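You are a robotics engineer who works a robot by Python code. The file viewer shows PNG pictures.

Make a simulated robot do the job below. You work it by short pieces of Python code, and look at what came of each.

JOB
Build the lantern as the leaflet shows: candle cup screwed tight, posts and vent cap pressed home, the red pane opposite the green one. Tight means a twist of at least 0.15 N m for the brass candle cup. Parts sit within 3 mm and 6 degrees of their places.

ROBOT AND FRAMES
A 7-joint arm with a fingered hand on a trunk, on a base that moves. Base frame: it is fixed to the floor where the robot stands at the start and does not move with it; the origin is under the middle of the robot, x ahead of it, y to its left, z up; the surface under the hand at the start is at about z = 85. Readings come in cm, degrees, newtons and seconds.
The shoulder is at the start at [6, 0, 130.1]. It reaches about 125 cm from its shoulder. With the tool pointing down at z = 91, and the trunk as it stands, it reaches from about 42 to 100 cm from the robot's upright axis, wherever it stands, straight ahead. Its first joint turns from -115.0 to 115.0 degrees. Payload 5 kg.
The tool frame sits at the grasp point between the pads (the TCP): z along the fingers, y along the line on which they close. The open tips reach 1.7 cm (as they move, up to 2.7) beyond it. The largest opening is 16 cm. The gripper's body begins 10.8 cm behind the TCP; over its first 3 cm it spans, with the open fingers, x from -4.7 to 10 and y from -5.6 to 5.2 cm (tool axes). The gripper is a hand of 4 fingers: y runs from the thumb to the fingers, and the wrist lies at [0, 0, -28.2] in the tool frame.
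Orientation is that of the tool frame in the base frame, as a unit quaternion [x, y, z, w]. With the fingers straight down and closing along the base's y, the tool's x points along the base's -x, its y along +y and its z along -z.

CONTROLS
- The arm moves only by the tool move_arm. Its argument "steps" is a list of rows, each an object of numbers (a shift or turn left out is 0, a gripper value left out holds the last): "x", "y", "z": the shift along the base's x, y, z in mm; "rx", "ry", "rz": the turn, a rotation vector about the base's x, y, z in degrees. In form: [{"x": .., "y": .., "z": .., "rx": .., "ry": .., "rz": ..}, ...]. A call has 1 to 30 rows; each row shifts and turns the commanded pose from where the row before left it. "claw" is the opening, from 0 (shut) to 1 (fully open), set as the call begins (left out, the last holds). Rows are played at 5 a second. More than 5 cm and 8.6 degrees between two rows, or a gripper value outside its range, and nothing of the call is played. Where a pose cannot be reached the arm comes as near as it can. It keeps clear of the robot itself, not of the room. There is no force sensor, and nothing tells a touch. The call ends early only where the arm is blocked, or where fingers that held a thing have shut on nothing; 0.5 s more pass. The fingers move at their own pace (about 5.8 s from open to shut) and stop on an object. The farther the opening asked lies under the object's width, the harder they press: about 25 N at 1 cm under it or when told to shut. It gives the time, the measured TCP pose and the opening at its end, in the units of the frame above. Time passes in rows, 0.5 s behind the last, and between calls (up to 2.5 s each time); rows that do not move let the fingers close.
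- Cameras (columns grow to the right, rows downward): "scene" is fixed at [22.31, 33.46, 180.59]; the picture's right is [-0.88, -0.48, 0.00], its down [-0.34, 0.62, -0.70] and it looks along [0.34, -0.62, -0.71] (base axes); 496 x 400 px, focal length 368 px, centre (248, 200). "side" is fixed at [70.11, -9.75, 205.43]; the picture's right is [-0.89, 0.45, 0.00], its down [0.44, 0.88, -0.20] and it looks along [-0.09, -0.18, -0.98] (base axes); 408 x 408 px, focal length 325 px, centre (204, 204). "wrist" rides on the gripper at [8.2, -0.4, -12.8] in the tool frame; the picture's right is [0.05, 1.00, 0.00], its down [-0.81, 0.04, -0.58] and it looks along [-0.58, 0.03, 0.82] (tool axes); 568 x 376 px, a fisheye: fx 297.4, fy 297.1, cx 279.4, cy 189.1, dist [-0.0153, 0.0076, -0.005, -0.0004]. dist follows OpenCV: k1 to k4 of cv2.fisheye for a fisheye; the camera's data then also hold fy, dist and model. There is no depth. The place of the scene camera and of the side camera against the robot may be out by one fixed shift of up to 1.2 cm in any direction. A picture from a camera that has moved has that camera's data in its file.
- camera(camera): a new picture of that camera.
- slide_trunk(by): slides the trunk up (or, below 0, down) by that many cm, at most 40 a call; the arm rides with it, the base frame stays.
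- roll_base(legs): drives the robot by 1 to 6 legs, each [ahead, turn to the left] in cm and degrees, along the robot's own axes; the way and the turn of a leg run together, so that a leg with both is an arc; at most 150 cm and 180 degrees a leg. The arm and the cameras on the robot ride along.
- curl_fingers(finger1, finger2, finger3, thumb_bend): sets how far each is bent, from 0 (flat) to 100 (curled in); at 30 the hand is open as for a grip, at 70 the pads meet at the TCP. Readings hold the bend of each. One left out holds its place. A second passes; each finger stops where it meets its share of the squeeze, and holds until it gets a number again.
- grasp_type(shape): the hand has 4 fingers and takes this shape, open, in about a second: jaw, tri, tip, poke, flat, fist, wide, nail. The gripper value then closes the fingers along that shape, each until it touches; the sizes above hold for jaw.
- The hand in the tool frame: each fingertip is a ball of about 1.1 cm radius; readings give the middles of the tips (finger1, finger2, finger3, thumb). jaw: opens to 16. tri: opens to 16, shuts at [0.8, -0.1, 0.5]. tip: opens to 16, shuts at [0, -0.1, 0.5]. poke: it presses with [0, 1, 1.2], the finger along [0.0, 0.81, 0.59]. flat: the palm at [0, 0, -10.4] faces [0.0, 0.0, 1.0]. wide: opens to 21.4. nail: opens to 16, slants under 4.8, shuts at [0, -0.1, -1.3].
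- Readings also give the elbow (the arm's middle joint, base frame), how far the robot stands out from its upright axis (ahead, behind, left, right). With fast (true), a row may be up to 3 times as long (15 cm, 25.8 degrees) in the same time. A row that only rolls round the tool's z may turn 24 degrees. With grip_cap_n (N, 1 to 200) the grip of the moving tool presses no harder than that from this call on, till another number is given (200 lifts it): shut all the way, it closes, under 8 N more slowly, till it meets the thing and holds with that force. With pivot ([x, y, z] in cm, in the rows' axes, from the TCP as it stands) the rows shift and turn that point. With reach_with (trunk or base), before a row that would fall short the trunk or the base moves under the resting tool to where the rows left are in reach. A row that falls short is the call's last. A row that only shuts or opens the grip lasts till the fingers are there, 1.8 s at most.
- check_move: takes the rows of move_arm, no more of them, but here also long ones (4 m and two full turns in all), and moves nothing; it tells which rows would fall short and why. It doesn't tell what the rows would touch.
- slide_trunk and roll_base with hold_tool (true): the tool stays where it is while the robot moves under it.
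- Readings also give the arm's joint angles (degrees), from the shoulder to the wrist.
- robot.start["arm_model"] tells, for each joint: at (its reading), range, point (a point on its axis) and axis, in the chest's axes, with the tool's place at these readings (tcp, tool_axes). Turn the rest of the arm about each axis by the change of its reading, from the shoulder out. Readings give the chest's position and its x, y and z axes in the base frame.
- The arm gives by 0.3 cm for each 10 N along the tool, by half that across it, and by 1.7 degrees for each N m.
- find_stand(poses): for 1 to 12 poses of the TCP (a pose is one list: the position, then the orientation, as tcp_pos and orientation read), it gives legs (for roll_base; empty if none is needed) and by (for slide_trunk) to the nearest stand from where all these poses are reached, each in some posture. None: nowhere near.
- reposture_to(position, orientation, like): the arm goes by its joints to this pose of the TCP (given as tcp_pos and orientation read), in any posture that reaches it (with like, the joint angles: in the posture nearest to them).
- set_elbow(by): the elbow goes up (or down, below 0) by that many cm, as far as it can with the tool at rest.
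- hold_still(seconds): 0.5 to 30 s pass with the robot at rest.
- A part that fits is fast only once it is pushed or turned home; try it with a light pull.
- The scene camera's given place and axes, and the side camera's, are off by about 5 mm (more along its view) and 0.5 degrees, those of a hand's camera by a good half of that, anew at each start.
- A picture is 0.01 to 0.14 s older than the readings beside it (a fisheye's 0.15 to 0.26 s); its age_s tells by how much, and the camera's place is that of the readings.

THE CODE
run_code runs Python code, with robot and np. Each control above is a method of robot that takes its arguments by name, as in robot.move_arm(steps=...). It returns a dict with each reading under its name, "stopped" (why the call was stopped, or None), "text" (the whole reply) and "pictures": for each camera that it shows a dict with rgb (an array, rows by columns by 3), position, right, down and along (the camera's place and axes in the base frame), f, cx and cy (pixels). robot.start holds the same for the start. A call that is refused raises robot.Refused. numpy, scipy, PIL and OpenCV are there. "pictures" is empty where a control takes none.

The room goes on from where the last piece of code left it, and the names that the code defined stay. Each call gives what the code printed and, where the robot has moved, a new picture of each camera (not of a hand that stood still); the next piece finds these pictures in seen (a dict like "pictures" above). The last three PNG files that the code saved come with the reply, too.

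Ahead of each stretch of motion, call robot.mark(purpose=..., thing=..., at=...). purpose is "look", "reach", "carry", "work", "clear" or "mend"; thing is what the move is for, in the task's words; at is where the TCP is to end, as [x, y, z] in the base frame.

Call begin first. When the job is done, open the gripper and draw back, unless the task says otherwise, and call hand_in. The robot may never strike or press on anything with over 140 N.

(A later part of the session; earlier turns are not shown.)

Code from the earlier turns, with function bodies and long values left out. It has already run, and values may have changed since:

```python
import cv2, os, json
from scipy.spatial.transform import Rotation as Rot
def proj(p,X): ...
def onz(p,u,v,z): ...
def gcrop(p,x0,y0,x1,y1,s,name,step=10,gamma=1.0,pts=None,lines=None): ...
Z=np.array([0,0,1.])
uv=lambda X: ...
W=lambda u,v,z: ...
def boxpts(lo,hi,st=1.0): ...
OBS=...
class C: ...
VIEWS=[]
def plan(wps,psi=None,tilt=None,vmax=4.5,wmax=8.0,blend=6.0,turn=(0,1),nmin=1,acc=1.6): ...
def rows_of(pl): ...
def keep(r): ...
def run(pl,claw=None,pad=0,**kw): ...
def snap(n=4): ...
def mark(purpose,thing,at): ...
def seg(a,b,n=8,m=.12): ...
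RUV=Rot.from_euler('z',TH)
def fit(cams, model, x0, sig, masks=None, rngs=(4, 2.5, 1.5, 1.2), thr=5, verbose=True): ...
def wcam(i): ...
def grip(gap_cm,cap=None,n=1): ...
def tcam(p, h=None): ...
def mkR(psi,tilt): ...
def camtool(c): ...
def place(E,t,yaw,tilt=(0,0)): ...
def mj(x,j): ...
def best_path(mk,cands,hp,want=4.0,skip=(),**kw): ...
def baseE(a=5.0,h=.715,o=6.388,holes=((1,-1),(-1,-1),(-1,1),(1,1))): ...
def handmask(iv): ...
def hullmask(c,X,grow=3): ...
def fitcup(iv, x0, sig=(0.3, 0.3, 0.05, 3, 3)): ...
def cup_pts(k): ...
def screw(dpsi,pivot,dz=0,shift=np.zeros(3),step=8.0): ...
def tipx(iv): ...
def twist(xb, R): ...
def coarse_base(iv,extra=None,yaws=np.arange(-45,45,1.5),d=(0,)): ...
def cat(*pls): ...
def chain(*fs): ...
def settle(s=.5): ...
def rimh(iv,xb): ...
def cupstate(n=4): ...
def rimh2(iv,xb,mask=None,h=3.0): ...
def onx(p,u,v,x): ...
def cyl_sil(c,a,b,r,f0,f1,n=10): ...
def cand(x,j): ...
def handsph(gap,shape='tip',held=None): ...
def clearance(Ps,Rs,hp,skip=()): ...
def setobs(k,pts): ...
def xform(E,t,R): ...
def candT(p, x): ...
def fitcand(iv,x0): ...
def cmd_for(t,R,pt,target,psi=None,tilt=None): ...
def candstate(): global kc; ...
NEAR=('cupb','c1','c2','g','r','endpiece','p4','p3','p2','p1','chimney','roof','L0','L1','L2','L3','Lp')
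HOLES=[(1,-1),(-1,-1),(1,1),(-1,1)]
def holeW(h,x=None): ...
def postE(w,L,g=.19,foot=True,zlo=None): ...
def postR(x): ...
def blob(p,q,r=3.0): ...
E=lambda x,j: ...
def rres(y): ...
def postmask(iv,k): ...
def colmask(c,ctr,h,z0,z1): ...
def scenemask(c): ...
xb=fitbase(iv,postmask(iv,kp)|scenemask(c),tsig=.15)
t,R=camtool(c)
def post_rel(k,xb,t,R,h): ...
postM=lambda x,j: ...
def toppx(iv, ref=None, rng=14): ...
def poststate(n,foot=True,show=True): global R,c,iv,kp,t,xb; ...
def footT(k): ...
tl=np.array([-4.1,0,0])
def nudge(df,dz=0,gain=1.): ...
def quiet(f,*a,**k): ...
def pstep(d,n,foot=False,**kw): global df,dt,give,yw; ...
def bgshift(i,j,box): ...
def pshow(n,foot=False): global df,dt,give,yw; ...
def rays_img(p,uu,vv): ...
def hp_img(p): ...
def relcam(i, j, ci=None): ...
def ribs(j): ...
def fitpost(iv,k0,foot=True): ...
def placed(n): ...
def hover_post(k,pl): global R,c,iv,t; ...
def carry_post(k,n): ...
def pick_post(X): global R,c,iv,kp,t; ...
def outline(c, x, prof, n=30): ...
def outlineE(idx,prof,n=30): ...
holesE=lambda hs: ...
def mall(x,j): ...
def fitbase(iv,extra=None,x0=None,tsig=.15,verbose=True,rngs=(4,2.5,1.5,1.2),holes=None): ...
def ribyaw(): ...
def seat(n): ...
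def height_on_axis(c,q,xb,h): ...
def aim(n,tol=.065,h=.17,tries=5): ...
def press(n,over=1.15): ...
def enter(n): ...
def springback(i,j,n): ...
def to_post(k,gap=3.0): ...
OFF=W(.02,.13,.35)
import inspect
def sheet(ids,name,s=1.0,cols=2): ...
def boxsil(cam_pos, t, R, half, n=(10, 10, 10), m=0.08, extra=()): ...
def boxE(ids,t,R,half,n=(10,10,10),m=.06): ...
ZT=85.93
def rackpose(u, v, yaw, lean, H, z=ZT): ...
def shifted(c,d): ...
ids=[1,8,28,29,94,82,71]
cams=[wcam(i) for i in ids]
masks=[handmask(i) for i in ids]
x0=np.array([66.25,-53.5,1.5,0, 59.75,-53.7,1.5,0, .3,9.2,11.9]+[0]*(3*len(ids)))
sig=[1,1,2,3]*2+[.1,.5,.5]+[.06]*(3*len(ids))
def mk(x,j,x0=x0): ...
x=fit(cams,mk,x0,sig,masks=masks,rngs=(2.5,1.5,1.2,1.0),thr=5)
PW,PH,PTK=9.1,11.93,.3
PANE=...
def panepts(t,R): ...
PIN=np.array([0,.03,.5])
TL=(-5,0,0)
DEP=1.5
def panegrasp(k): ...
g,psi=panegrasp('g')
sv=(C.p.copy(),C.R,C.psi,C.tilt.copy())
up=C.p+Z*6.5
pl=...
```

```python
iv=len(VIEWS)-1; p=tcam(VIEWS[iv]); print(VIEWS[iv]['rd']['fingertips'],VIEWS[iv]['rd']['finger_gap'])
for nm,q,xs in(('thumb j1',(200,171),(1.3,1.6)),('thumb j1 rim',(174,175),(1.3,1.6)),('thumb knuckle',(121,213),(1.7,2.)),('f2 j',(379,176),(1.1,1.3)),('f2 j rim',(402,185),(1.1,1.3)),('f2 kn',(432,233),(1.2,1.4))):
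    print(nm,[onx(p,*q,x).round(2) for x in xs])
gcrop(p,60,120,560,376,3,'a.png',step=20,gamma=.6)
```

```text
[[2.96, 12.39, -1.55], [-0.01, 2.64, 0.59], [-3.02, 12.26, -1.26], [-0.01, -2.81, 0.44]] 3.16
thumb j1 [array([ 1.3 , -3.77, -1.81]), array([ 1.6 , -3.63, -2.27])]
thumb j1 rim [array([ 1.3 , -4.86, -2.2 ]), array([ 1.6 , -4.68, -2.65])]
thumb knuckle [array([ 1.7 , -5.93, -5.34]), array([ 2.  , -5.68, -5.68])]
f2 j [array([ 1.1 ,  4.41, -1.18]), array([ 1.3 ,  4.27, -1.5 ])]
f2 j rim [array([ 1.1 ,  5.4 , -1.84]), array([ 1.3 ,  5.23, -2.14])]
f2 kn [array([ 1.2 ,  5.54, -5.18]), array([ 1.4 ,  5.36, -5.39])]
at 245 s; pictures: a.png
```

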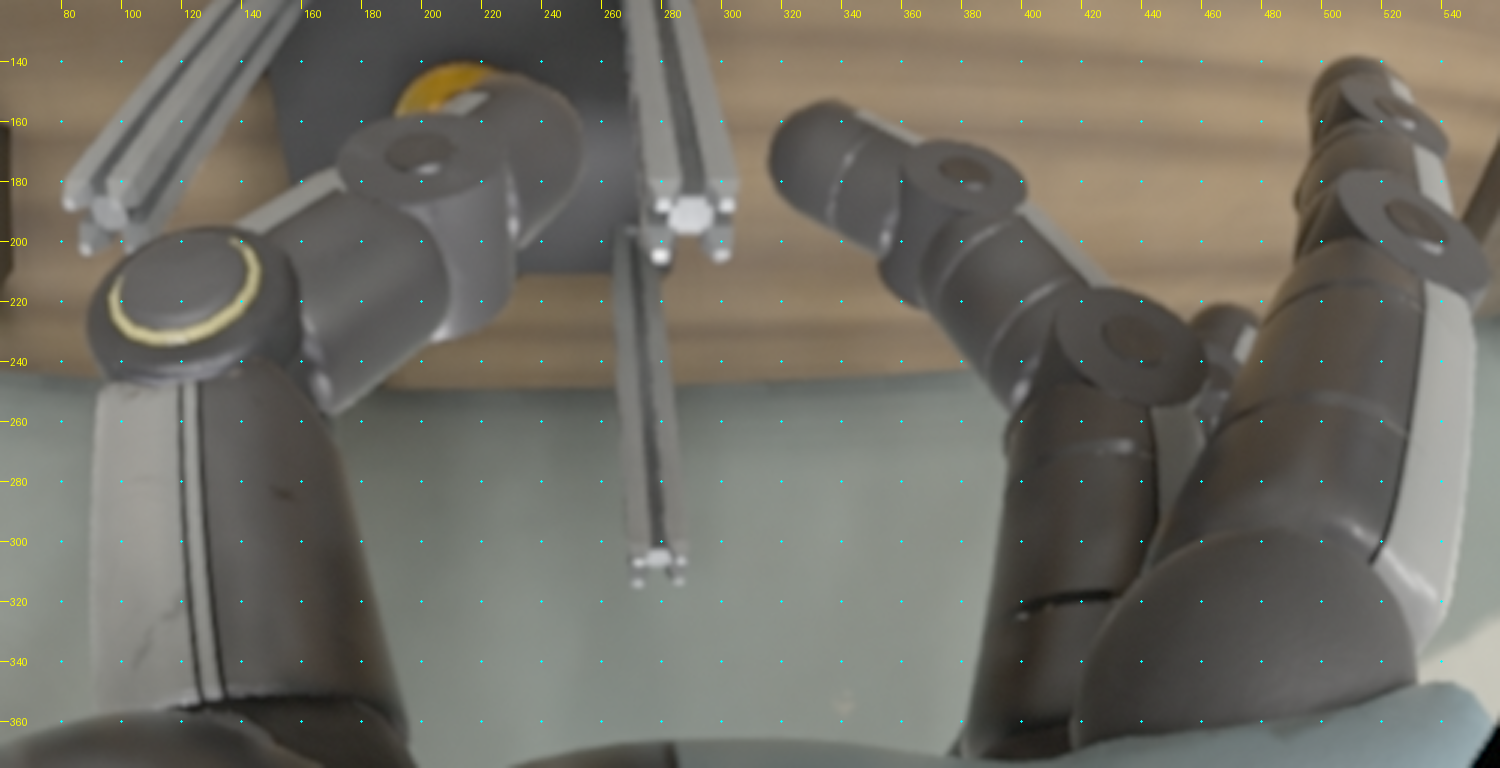

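```python
DEP=1.3
g,psi=panegrasp('g')
up=C.p+Z*6.5; mark('clear','post',up); run(plan([up],vmax=3))
r=robot.grasp_type(shape='jaw'); keep(r); print(r['finger_gap'],r['fingertips'])
pl,cl=best_path(lambda u,v,z,z2:[W(u,v,z),g+Z*z2,g+Z*4.2],[(u,v,z,z2) for u in(74,77,80) for v in(-6,-11,-16) for z in(106,109) for z2 in(7,9)],handsph(12,'jaw'),skip=('g','c1','L0','L1','L2','L3'),psi=psi,tilt=TL,blend=[15,5],turn=(.1,.9))
print(robot.check_move(steps=rows_of(pl))['text'][:300])
mark('reach','green pane',g); run(pl,claw=2.4/16); settle(); snap(); print(C.last['finger_gap'],C.last['fingertips'])
```

```text
t 246.4 stop None | tcp uv [ 81.66  24.85 104.34] cmd [ 81.51  24.7  104.08] err [0.15 0.15 0.26] roterr(uvz) [ 0.19  0.16 -0.06] psi -19.3 gap 3.2 q [26.3, 57.4, 41.3, 80.6, -37.8, 54.9, -48.4]
16.0 [[2.92, 9.11, 0.61], [0.08, 8.91, 0.71], [-3.01, 9.1, 0.54], [0.06, -8.78, 0.63]]
via (77, -6, 106, 7) rows 21 {'steel leaflet': 4.4, 'lantern leaflet': 6.1, 'wall': 12.0, 'window': 12.0, 'box': 12.0, 'endpiece': 12.0, 'chimney': 12.0, 'r': 4.5, 'c2': 10.7, 'roof': 12.0, 'cupb': 8.1}
every row is in reach
fingertips at the last pose, as now bent (base frame): [[56.1, -71.0, 101.5], [55.0, -73.8, 101.4], [54.4, -76.7, 101.5], [38.1, -68.8, 99.9]]
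t 252.0 stop None | tcp uv [ 66.23 -53.56 101.16] cmd [ 66.16 -53.62 100.9 ] err [0.08 0.05 0.26] roterr(uvz) [ 0.08 -0.06  0.09] psi -106.6 gap 2.42 q [74.9, 54.5, 22.3, 79.5, -20.2, 46.0, -31.8]
view 105 cam in tool [  8.07  -0.5  -12.85] [-0.5744  0.033   0.8179]
2.42 [[2.98, 2.3, 0.56], [0.04, 2.2, 0.58], [-3.0, 2.25, 0.67], [-0.02, -2.53, 0.41]]
at 253 s; pictures: scene, wrist, side
```

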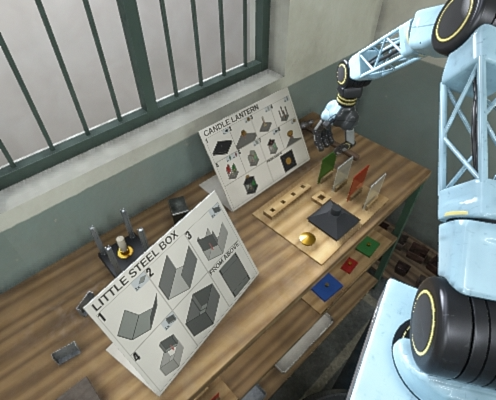

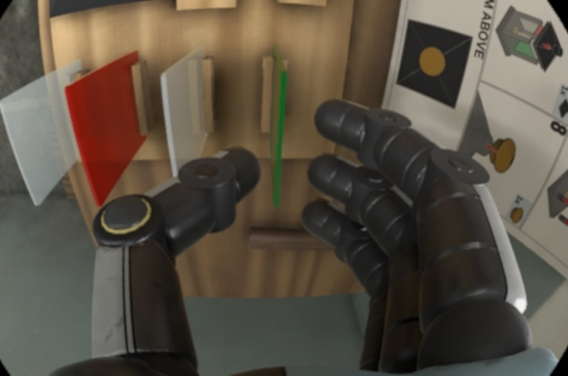

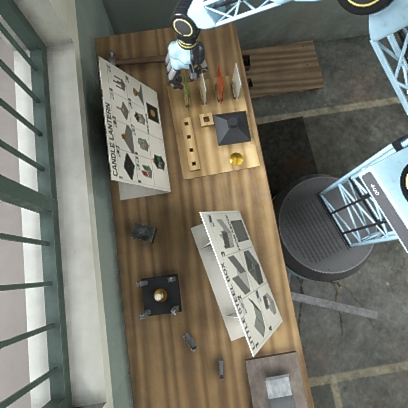

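```python
def fitrack(iv,keys,show=True,dims=False):
    c=wcam(iv); x0=np.concatenate([PANE[k] for k in keys]+[[0,PTK,PW,PH]]); sig=[.5,.5,1,2]*len(keys)+[.1]+([.05,.2,.2] if dims else [.01,.01,.01])
    def mk(x,j):
        E=[]
        for k in range(0,4*len(keys),4):
            t0,R0_=rackpose(*x0[k:k+4],PH); t,R=rackpose(*x[k:k+4],x[-1],ZT+x[-4])
            idd=[e for e in boxsil(c['position'],t0,R0_,x0[-3:]/2,extra=(1,)) if not(e[0]==1 and e[1]<0)]
            E.append(boxE([e for e in idd if e[0]],t,R,x[-3:]/2,n=(0,16,16),m=.06))
            E.append(boxE([e for e in idd if not e[0]],t,R,x[-3:]/2,n=(2,0,0),m=.45))
        return np.vstack(E)
    x=fit([c],mk,x0,sig,masks=[handmask(iv)],rngs=(3,2,1.2,1.0),thr=5)
    if show: gcrop(c,0,30,330,230,4,'a.png',step=20,gamma=.8,pts=mk(x,0)[fit.D[0][2],:3])
    return x,c
x,c=fitrack(105,['g','c1','r','c2'],dims=True)
x,c=fitrack(105,['g','c1','r','c2'])
gcrop(c,250,35,310,95,14,'b.png',step=10,gamma=.8)
```

```text
fit [ 66.606 -53.612   1.461  -1.765  60.113 -53.741   1.652  -1.983  53.559 -54.041   1.209  -1.701  47.126 -54.15    4.354  -3.178   0.011   0.297   9.091
  11.966] sd [0.015 0.041 0.064 0.065 0.039 0.047 0.214 0.172 0.065 0.046 0.134 0.168 0.128 0.048 0.311 0.515 0.095 0.006 0.053 0.075] n 196 med px 0.11
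fit [ 66.606 -53.618   1.464  -1.767  60.108 -53.751   1.678  -1.995  53.543 -54.05    1.193  -1.69   47.098 -54.157   4.306  -3.079   0.031   0.298   9.1
  11.931] sd [0.013 0.019 0.062 0.063 0.031 0.018 0.224 0.177 0.03  0.013 0.132 0.166 0.096 0.018 0.303 0.516 0.032 0.005 0.01  0.01 ] n 196 med px 0.11
at 253 s; pictures: a.png, b.png
```

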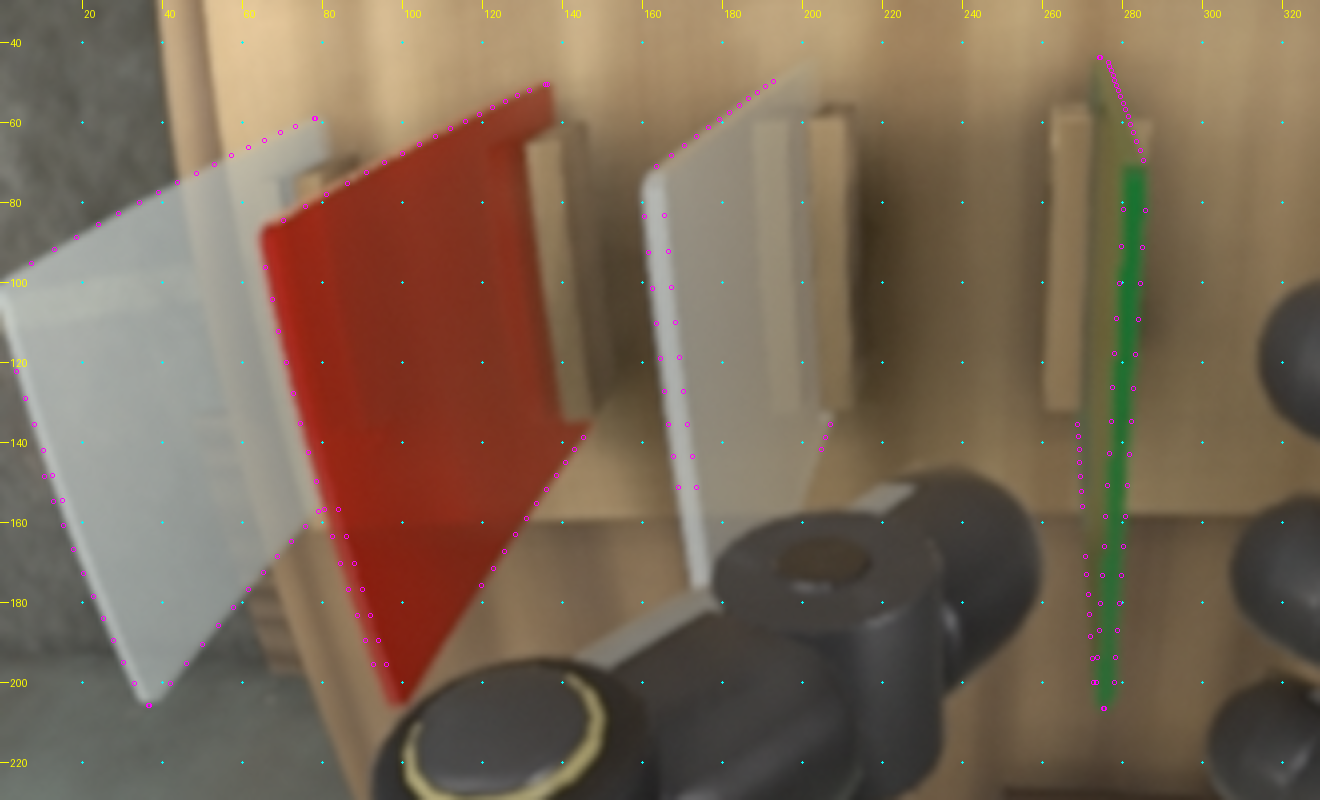

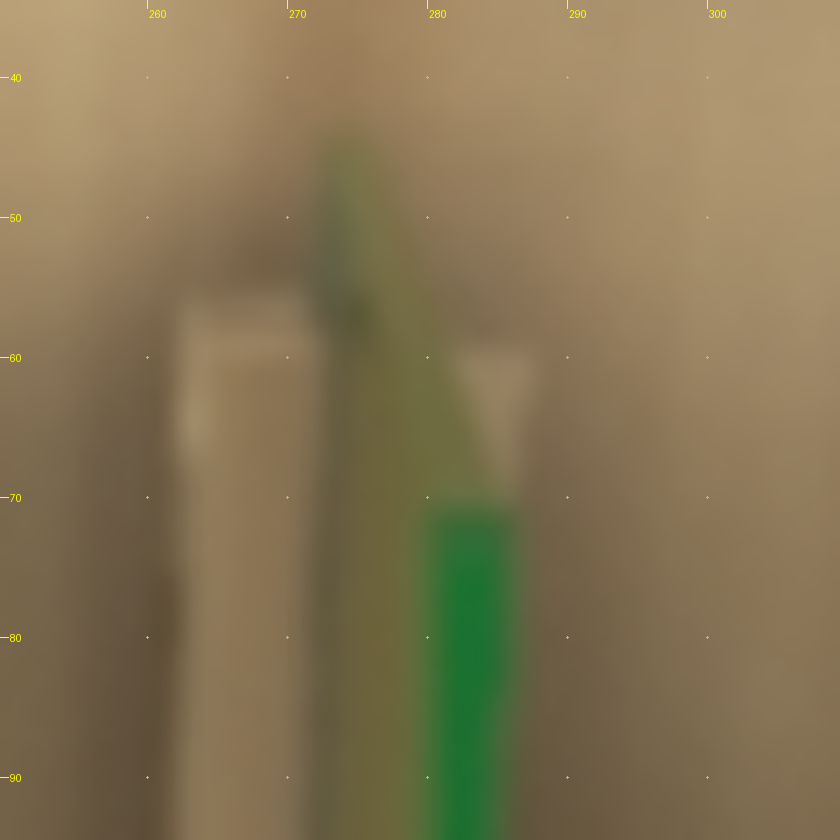

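```python
def pickpane(k,name,x,c,cap=15):
    t,R=camtool(c); tp,Rp=rackpose(x[0],x[1],x[2],x[3]*.4,PH); G=tp+Rp.apply([0,0,PH/2-DEP])
    g=cmd_for(t,R,PIN,G); print('move',uv(g-C.p)); mark('reach',name,g)
    run(plan([g],vmax=1.5,acc=1.0)); grip(0,cap=cap); settle(); snap(); print(C.last['finger_gap'],C.last['fingertips'])
PANE['g']=list(x[:4]); PANE['r']=[53.55,-53.98,1.3,-1.7]; PANE['c1']=[60.09,-53.7,1.5,-1.7]; PANE['c2']=[47.05,-54.1,1.45,-1.7]
pickpane('g','green pane',x,c)
```

```text
move [ 0.19  0.   -4.1 ]
t 254.0 stop None | tcp uv [ 66.47 -53.41  97.03] cmd [ 66.34 -53.62  96.8 ] err [0.13 0.2  0.23] roterr(uvz) [ 0.08 -0.06  0.09] psi -106.6 gap 2.42 q [74.3, 57.6, 21.7, 79.0, -21.6, 43.5, -30.9]
t 256.0 stop None | tcp uv [ 66.52 -53.49  97.08] cmd [ 66.34 -53.62  96.8 ] err [0.17 0.13 0.28] roterr(uvz) [ 0.17 -0.13  0.1 ] psi -106.6 gap 0.19 q [74.3, 57.5, 21.8, 79.0, -21.5, 43.4, -30.9]
bend [71.0, 71.0, 71.0, 69.0] tips [[3.03, 0.8, 0.59], [-0.08, 0.74, 0.53], [-3.08, 0.82, 0.6], [0.04, -1.27, 0.24]]
view 106 cam in tool [  8.12  -0.43 -12.86] [-0.5763  0.0306  0.8168]
0.19 [[3.03, 0.8, 0.59], [-0.08, 0.74, 0.53], [-3.08, 0.82, 0.6], [0.04, -1.27, 0.24]]
at 257 s; pictures: scene, wrist, side
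```

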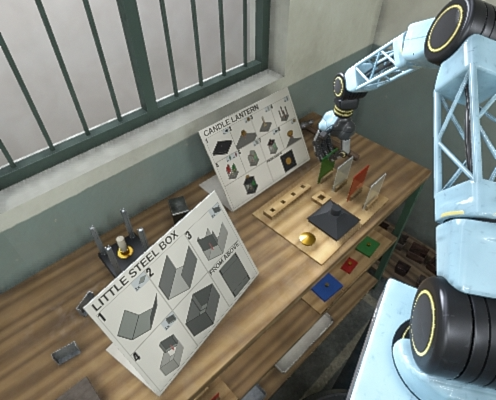

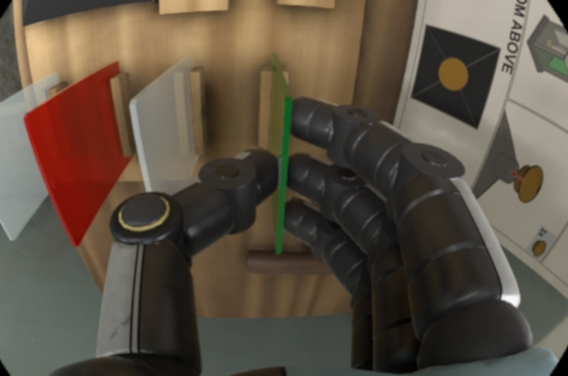

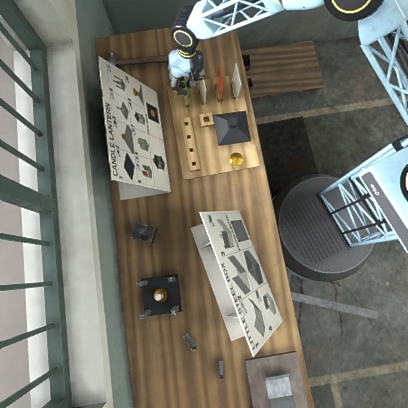

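```python
HF=np.array([PW,PTK,PH])/2
def ppose(k):
    R=Rot.from_rotvec(np.radians(k[3:6])); return np.array(k[:3])+R.apply([0,0,PH/2]),R
def fitpane(iv,k0,sig=(.3,.3,.3,3,1.5,2),rngs=(4,2.5,1.5,1.0),mask=None,thr=5,show='a.png',verbose=True,box=(240,30,330,275)):
    p=tcam(VIEWS[iv]); t0,R0_=ppose(k0)
    idd=boxsil(p['position'],t0,R0_,HF,extra=(0,1))
    top=[e for e in idd if e[0]==0 and e[2]<0]; ends=[e for e in idd if e[0]==1]; low=[e for e in idd if e not in top+ends]
    hm=handmask(iv)
    E0=np.vstack([boxE(top,0,Rot.identity(),HF,n=(24,0,0),m=.03),boxE(ends,0,Rot.identity(),HF,n=(0,3,0),m=.42)]); E1=boxE(low,0,Rot.identity(),HF,n=(24,0,24),m=.04)
    q=proj(p,R0_.apply(E1[:,:3])+t0).round().astype(int); E1=E1[(q[:,1]<146)&~((q[:,1]>92)&(E1[:,2]<PH/2-.1))]
    E=np.vstack([E0,E1]); f=lambda x,j:xform(E,*ppose(x))
    k=fit([p],f,k0,sig,masks=[mask],rngs=rngs,thr=thr,verbose=verbose); fitpane.pts=f(k,0)[fit.D[0][2],:3]
    if show: gcrop(p,*box,6,show,step=20,gamma=.8,pts=fitpane.pts)
    return k
kp0=fitpane(106,[0,.15,-.8,5,0,0],show='b.png')
mark('carry','green pane',W(91.6,19.7,97.9))
run(plan([C.p+Z*4],vmax=1.5,acc=.8)); settle(); snap(6)
kp=fitpane(len(VIEWS)-1,kp0)
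```

```text
fit [-0.217  0.228 -0.614  5.687 -0.173 -0.411] sd [0.015 0.004 0.024 0.041 0.128 0.083] n 71 med px 0.32
t 257.9 stop None | tcp uv [ 66.47 -53.53 101.17] cmd [ 66.34 -53.62 100.8 ] err [0.13 0.09 0.37] roterr(uvz) [ 0.17 -0.13  0.1 ] psi -106.6 gap 0.19 q [74.8, 54.4, 22.4, 79.4, -20.3, 46.1, -31.5]
view 107 cam in tool [  8.06  -0.44 -12.85] [-0.577   0.0321  0.816 ]
fit [-0.267  0.267 -0.405  6.947  0.124 -0.393] sd [0.013 0.004 0.021 0.037 0.078 0.079] n 63 med px 0.18
at 258 s; pictures: scene, wrist, side, b.png, a.png
```

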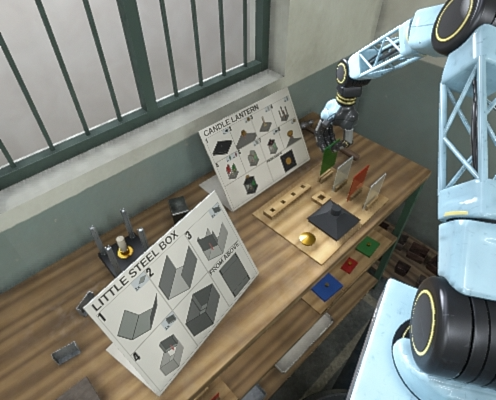

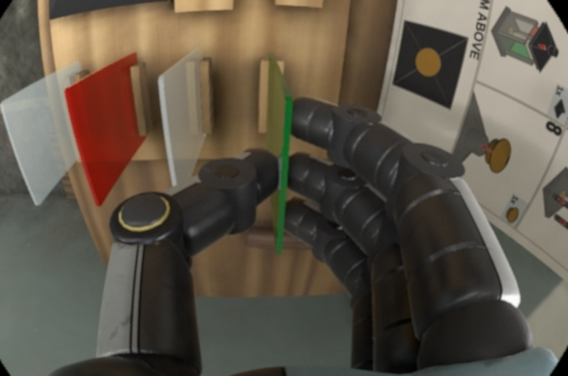

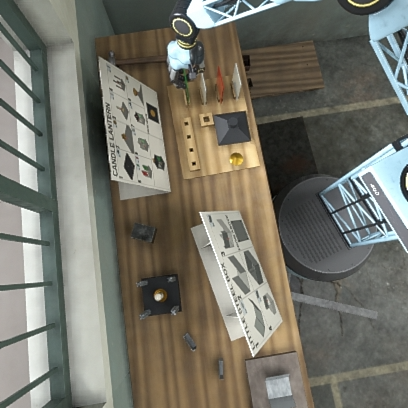

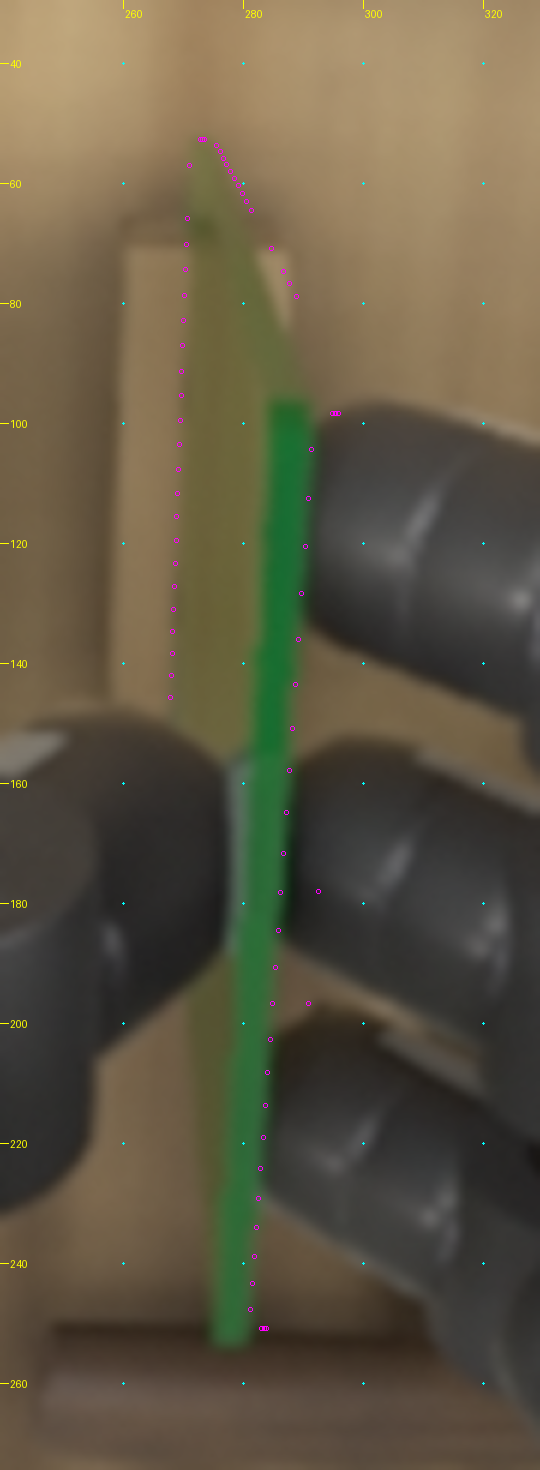

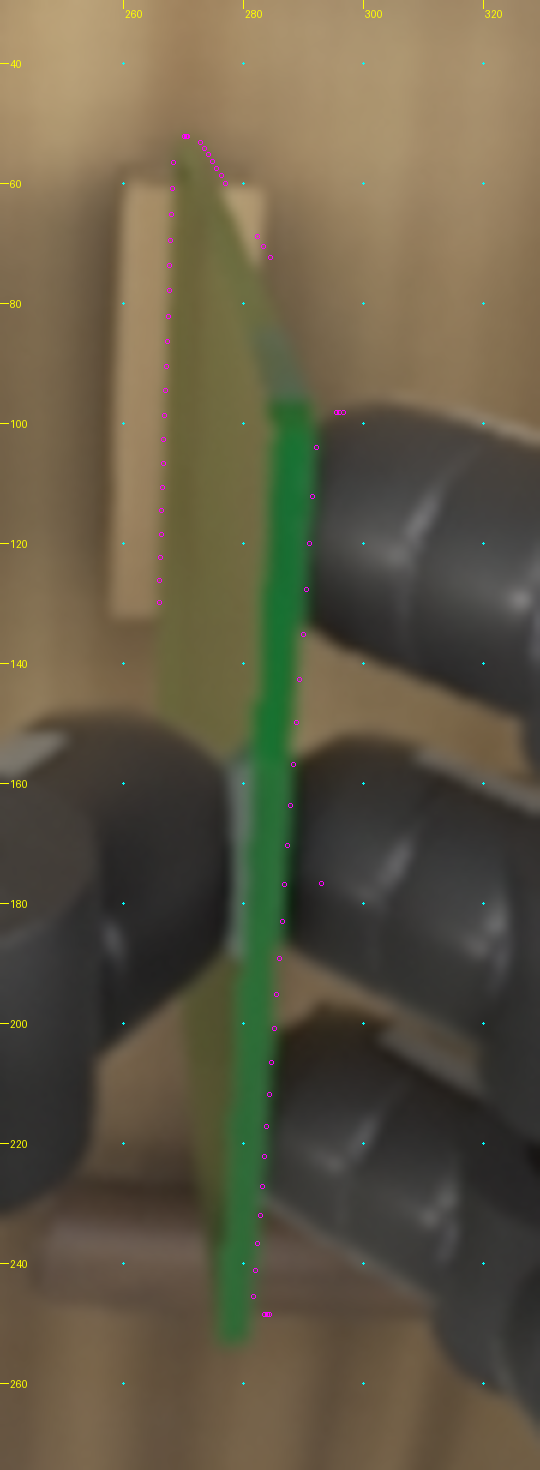

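```python
kp0=fitpane(106,[0,-.07,-.8,4.5,0,0],show='b.png',rngs=(3,2,1.5,1))
kp=fitpane(107,kp0,rngs=(3,2,1.5,1))
def corners(k):
    t,R=ppose(k); return R.apply([[PW/2,0,PH/2],[-PW/2,0,PH/2],[PW/2,0,-PH/2],[-PW/2,0,-PH/2]])+t
print(corners(kp0).round(2),corners(kp).round(2))
```

```text
fit [-0.058 -0.092 -0.959  4.091 -0.614 -0.297] sd [0.011 0.003 0.02  0.034 0.076 0.054] n 98 med px 0.25
fit [-0.06  -0.07  -0.943  5.271 -0.559 -0.301] sd [0.011 0.003 0.019 0.033 0.073 0.053] n 92 med px 0.2
[[ 4.36 -0.97 10.99]
 [-4.74 -0.92 10.89]
 [ 4.49 -0.12 -0.91]
 [-4.61 -0.07 -1.01]] [[ 4.37 -1.19 10.98]
 [-4.73 -1.14 10.89]
 [ 4.49 -0.1  -0.9 ]
 [-4.61 -0.04 -0.99]]
at 258 s; pictures: b.png, a.png
```

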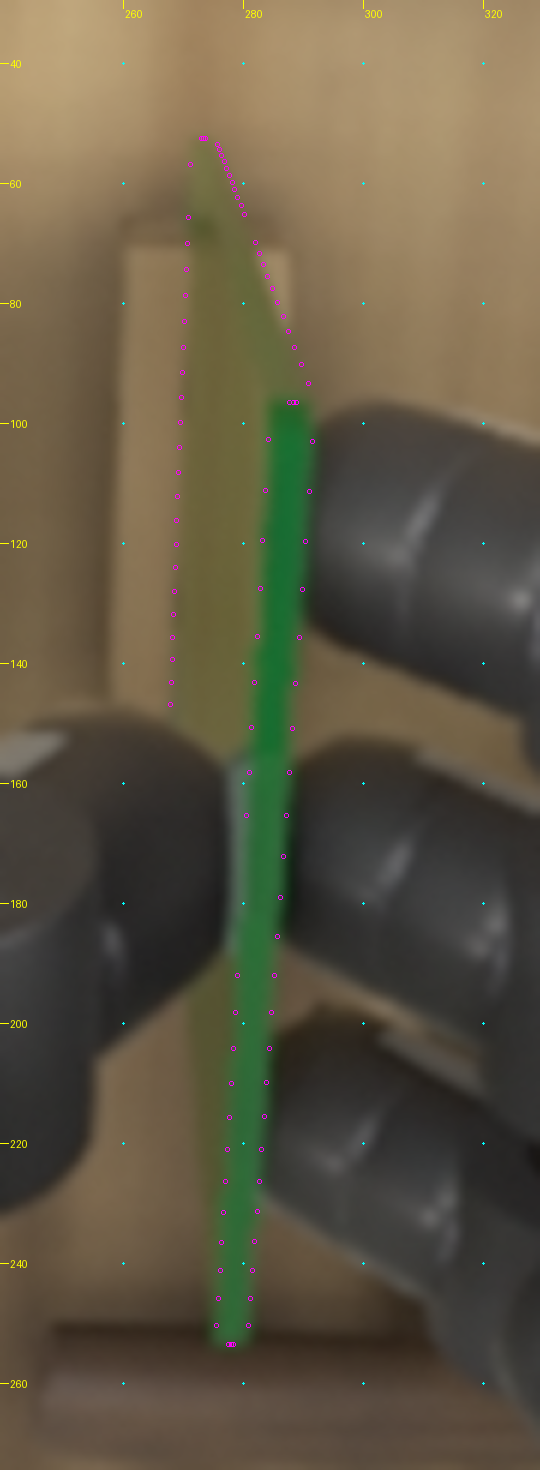

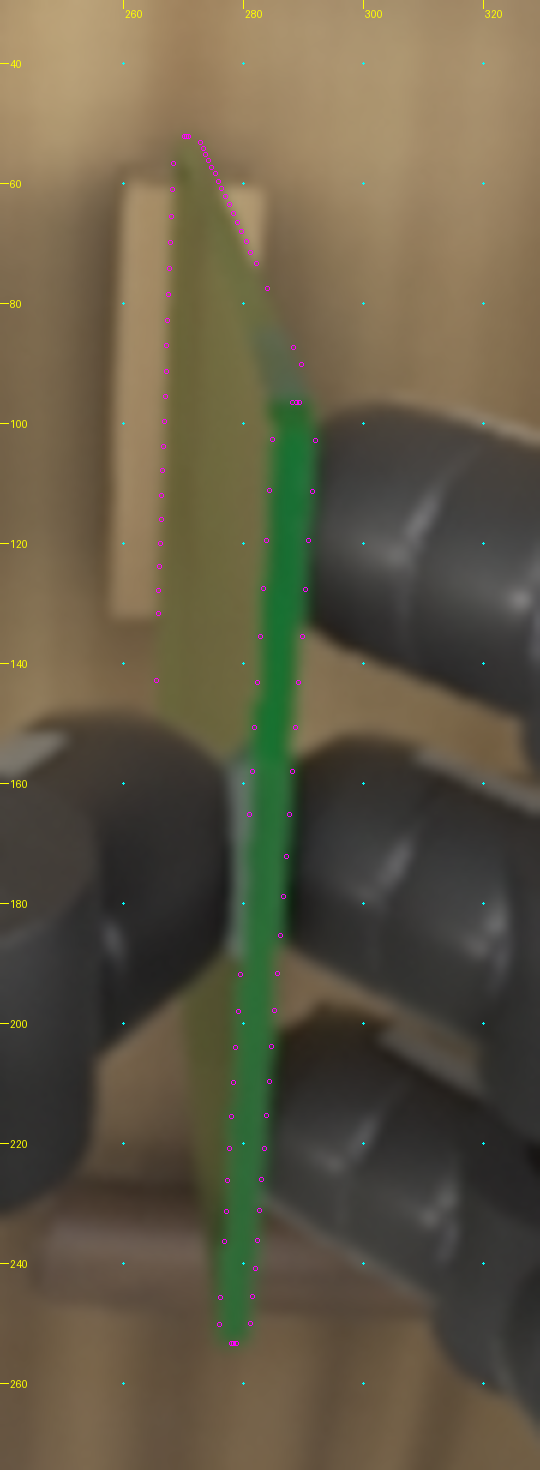

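```python
setobs('g',None)
BASE=np.array([86.59,19.85,86.83,-1.25])
SIDES={'far':((1,1),(1,-1),-108),'near':((-1,1),(-1,-1),-108),'right':((-1,-1),(1,-1),-18),'left':((-1,1),(1,1),-18)}  # post by the camera, other post, yaw
TIP=12.58
def panehover(side,k,h=1.3):
    a,b,ps=SIDES[side]; M=(holeW(a,BASE)+holeW(b,BASE))/2+Z*(TIP+h); psi=ps+BASE[3]+k[5]; tl=(-k[3],.2,0)
    return M-mkR(psi,tl).apply(corners(k)[:2].mean(0))-OFF,psi,tl
def heldsph(k):
    t,R=ppose(k); P=R.apply(boxpts(-HF,HF,1.0))+t; return np.vstack([handsph(.3,'jaw'),np.c_[P,np.zeros(len(P))]])
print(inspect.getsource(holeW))
g,psi,tl=panehover('far',kp); print(uv(g),psi,tl)
pl,cl=best_path(lambda z0,u,v,z,dv,dz:[C.p+W(0,3,z0),W(u,v,z),g+W(-.3*dv,-dv,dz),g],[(z0,u,v,z,dv,dz) for z0 in(4,7) for u in(75,78,81) for v in(-6,-11) for z in(112,114) for dv,dz in((1.5,2.5),)],heldsph(kp),skip=NEAR,psi=psi,tilt=tl,blend=[5,15,4])
print(clearance(pl['Ps']+OFF,pl['Rs'],heldsph(kp)))
print(np.array([uv(p) for p in pl['Ps']]))
print(robot.check_move(steps=rows_of(pl))['text'][:300])
```

```text
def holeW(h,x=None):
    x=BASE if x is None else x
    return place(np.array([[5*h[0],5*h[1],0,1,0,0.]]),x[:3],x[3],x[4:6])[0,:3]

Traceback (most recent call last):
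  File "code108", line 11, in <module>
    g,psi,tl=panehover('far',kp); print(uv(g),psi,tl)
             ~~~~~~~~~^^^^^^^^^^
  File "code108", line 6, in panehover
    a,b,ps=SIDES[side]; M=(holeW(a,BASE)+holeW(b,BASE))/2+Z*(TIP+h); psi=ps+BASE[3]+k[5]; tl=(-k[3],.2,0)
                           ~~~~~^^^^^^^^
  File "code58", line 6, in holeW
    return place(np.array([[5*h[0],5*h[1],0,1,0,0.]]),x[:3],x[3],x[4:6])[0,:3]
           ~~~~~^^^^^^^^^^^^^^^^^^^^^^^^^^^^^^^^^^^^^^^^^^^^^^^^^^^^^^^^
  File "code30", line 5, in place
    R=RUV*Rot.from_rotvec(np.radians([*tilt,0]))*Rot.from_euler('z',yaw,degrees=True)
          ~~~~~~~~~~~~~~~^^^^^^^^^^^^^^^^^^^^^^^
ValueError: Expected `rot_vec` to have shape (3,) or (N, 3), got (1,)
at 258 s; pictures: none, as the robot has not moved
```

```python
BASE=np.array([86.59,19.85,86.83,-1.25,0,0])
g,psi,tl=panehover('far',kp); print(uv(g),psi,tl)
pl,cl=best_path(lambda z0,u,v,z,dv,dz:[C.p+W(0,3,z0),W(u,v,z),g+W(-.3*dv,-dv,dz),g],[(z0,u,v,z,dv,dz) for z0 in(4,7) for u in(75,78,81) for v in(-6,-11) for z in(112,114) for dv,dz in((1.5,2.5),)],heldsph(kp),skip=NEAR,psi=psi,tilt=tl,blend=[5,15,4])
print(clearance(pl['Ps']+OFF,pl['Rs'],heldsph(kp)))
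print(np.array([uv(p) for p in pl['Ps']]))
print(robot.check_move(steps=rows_of(pl))['text'][:300])
```

```text
[ 91.73  19.75 111.36] -109.55086398870466 (np.float64(-5.270944270627105), 0.2, 0)
via (4, 81, -6, 112, 1.5, 2.5) rows 21 {'steel leaflet': 7.0, 'lantern leaflet': 6.3, 'wall': 5.3, 'window': 11.4, 'box': 10.8}
{'steel leaflet': 7.2, 'lantern leaflet': 6.5, 'wall': 5.5, 'window': 11.4, 'box': 11.2, 'endpiece': 12.0, 'chimney': 12.0, 'c1': 4.7, 'r': 9.4, 'c2': 12.0, 'roof': 10.0, 'cupb': 6.2, 'L0': 1.4, 'L1': 5.7, 'L2': 1.3, 'L3': 9.1}
[[ 66.35 -53.14 101.42]
 [ 66.48 -51.5  103.11]
 [ 67.21 -48.14 105.  ]
 [ 68.52 -44.   105.87]
 [ 69.88 -39.84 106.54]
 [ 71.25 -35.67 107.21]
 [ 72.62 -31.51 107.88]
 [ 73.99 -27.34 108.55]
 [ 75.36 -23.18 109.23]
 [ 76.73 -19.02 109.9 ]
 [ 78.13 -14.86 110.53]
 [ 79.59 -10.71 111.12]
 [ 81.1   -6.58 111.65]
 [ 82.66  -2.45 112.13]
 [ 84.29   1.65 112.55]
 [ 85.98   5.74 112.9 ]
 [ 87.7    9.81 113.21]
 [ 89.43  13.88 113.52]
 [ 90.92  17.49 113.29]
 [ 91.6   19.32 112.01]
 [ 91.73  19.75 111.36]]
every row is in reach
fingertips at the last pose, as now bent (base frame): [[95.3, -6.9, 111.2], [94.3, -9.7, 111.3], [93.3, -12.5, 111.2], [92.3, -9.0, 111.3]]
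at 258 s; pictures: scene, wrist, side
```

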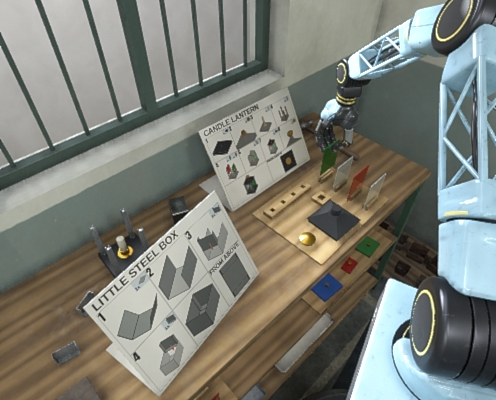

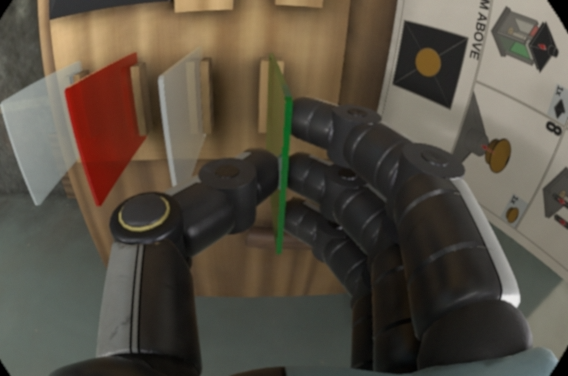

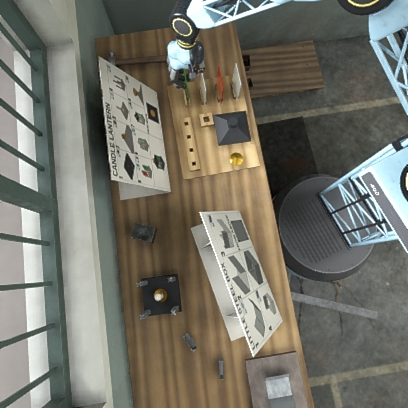

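```python
pl=plan([C.p+W(0,3,5),W(80,-6,113),g+W(-.4,-1.5,3),g],psi=psi,tilt=tl,blend=[5,15,4],acc=1.2)
mark('carry','green pane',g-Z*13.9); run(pl); settle(); snap(6)
iv=len(VIEWS)-1; gcrop(wcam(iv),130,0,350,275,5,'a.png',step=20,gamma=.7)
```

```text
t 263.4 stop None | tcp uv [ 91.79  19.92 111.88] cmd [ 91.73  19.75 111.36] err [0.06 0.17 0.52] roterr(uvz) [-0.06  0.12  0.24] psi -109.6 gap 0.19 q [15.6, 54.1, 20.5, 64.4, -20.9, 59.7, 25.4]
view 108 cam in tool [  8.03  -0.47 -12.84] [-0.5758  0.0308  0.8171]
at 264 s; pictures: scene, wrist, side, a.png
```

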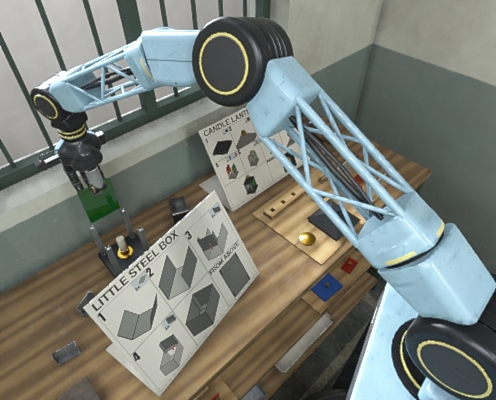

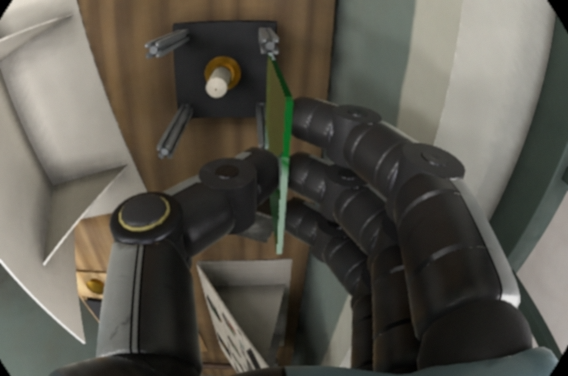

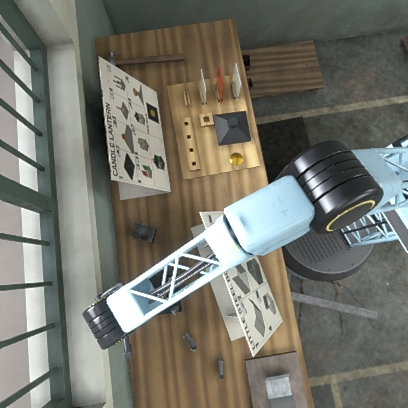

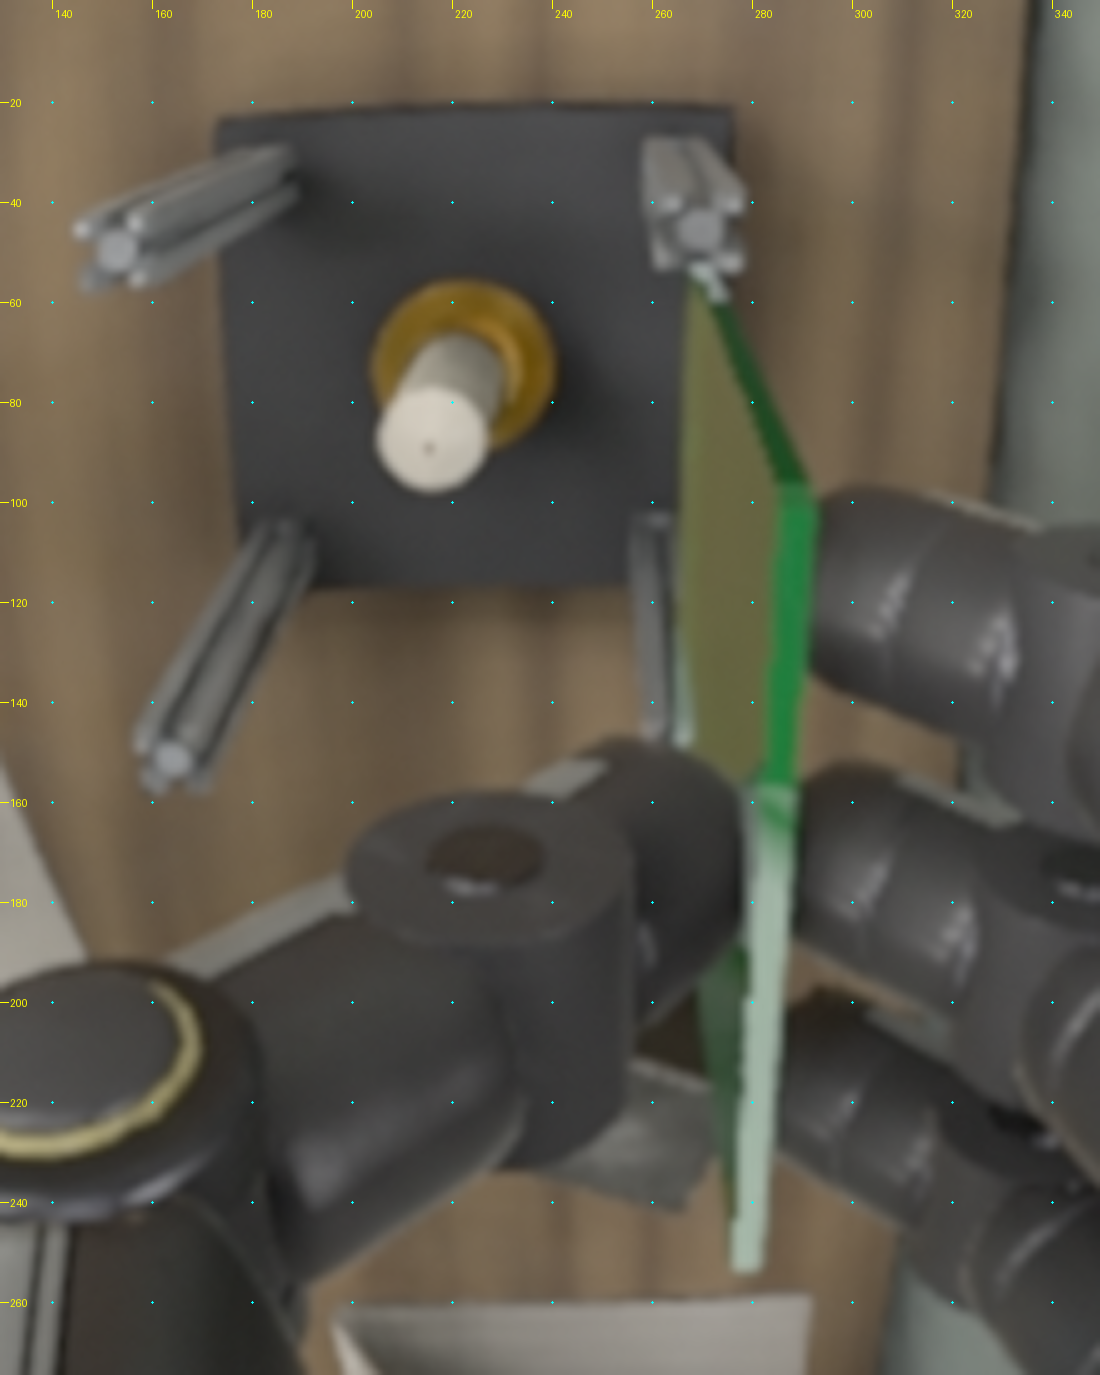

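```python
CORE=12.2
def postsmask(c,xb,k=None,iv=None,grow=1.0):
    m=np.zeros((376,568),np.uint8)
    for h in HOLES:
        P=place(np.array([[5*h[0]+a,5*h[1]+b,z,1,0,0.] for a in(-grow,grow) for b in(-grow,grow) for z in(0,4,8,12.8)]),xb[:3],xb[3])[:,:3]
        cv2.fillConvexPoly(m,cv2.convexHull(proj(c,P).round().astype(np.int32)),1)
    if k is not None:
        t_,R_=ppose(k); P=R_.apply(boxpts(-HF-.25,HF+.25,2.))+t_
        cv2.fillConvexPoly(m,cv2.convexHull(proj(tcam(VIEWS[iv]),P).round().astype(np.int32)),1)
    return m>0
def corepx(c,xb,h):
    H=holeW(h,xb)+Z*CORE; r=.42*297/np.linalg.norm(H-c['position']); return blob(c,proj(c,H),r)
def panestate(side,iv=None,refit=True,sig=(.1,.1,.1,1,.5,.5),rngs=(2.5,1.5,1)):
    global kp,xb,c,t,R,eA,eB,pang,give
    iv=len(VIEWS)-1 if iv is None else iv; c=wcam(iv); t,R=camtool(c)
    if refit: kp=fitpane(iv,kp,sig=sig,rngs=rngs,show=None)
    xb=fitbase(iv,extra=postsmask(c,BASE,kp,iv),holes=[])
    a,b,ps=SIDES[side]; RB=RUV*Rot.from_euler('z',xb[3],degrees=True); tops={}
    for h in HOLES:
        if h==b: continue
        q=corepx(c,xb,h); tops[h]=onz(c,*q,xb[2]+CORE); print('post',h,q.round(1),'top off axis',RB.inv().apply(tops[h]-holeW(h,xb))[:2].round(2))
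    ex=holeW(a,xb)-holeW(b,xb); ex/=np.linalg.norm(ex); F=np.array([ex,np.cross(-Z,ex),Z])   # along the tool's x and y, and up
    K=R.apply(corners(kp))+t; A=tops[a]; B=holeW(b,xb)+Z*CORE+np.mean([tops[h]-holeW(h,xb) for h in tops],0)*[1,1,0]
    eA=F@(K[0]-A)+[5-PW/2,0,0]; eB=F@(K[1]-B)-[5-PW/2,0,0]; up=F@(K[2]-K[0]); pang=np.degrees(up[:2]/up[2]); give=t-C.p+W(*BASE[:3])-W(*xb[:3])
    print('corner by camera (along,across,above core)',eA.round(2),'other',eB.round(2),'top leans',pang.round(2),'give',uv(give)); panestate.F=F
    gcrop(c,130,10,310,170,7,'a.png',step=20,gamma=.7,pts=np.vstack([fitbase.pts,R.apply(fitpane.pts)+t,list(tops.values())]))
    gcrop(c,250,25,295,75,18,'b.png',step=5,gamma=.7)
panestate('far')
```

```text
fit [-0.033 -0.052 -1.002  5.869 -0.525 -0.374] sd [0.011 0.003 0.019 0.034 0.074 0.057] n 98 med px 0.28
fit [86.631 19.66  86.861 -1.256 -0.004 -0.081] sd [0.013 0.008 0.039 0.093 0.148 0.148] n 86 med px 0.1
post (-1, -1) [164.1 151.4] top off axis [-0.04  0.02]
post (1, 1) [270.   45.1] top off axis [-0.03  0.05]
post (-1, 1) [153.   49.9] top off axis [-0.01 -0.  ]
corner by camera (along,across,above core) [ 0.14 -0.17  1.9 ] other [ 0.17 -0.12  1.94] top leans [0.3  0.64] give [-0.02  0.29  0.53]
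at 264 s; pictures: a.png, b.png
```

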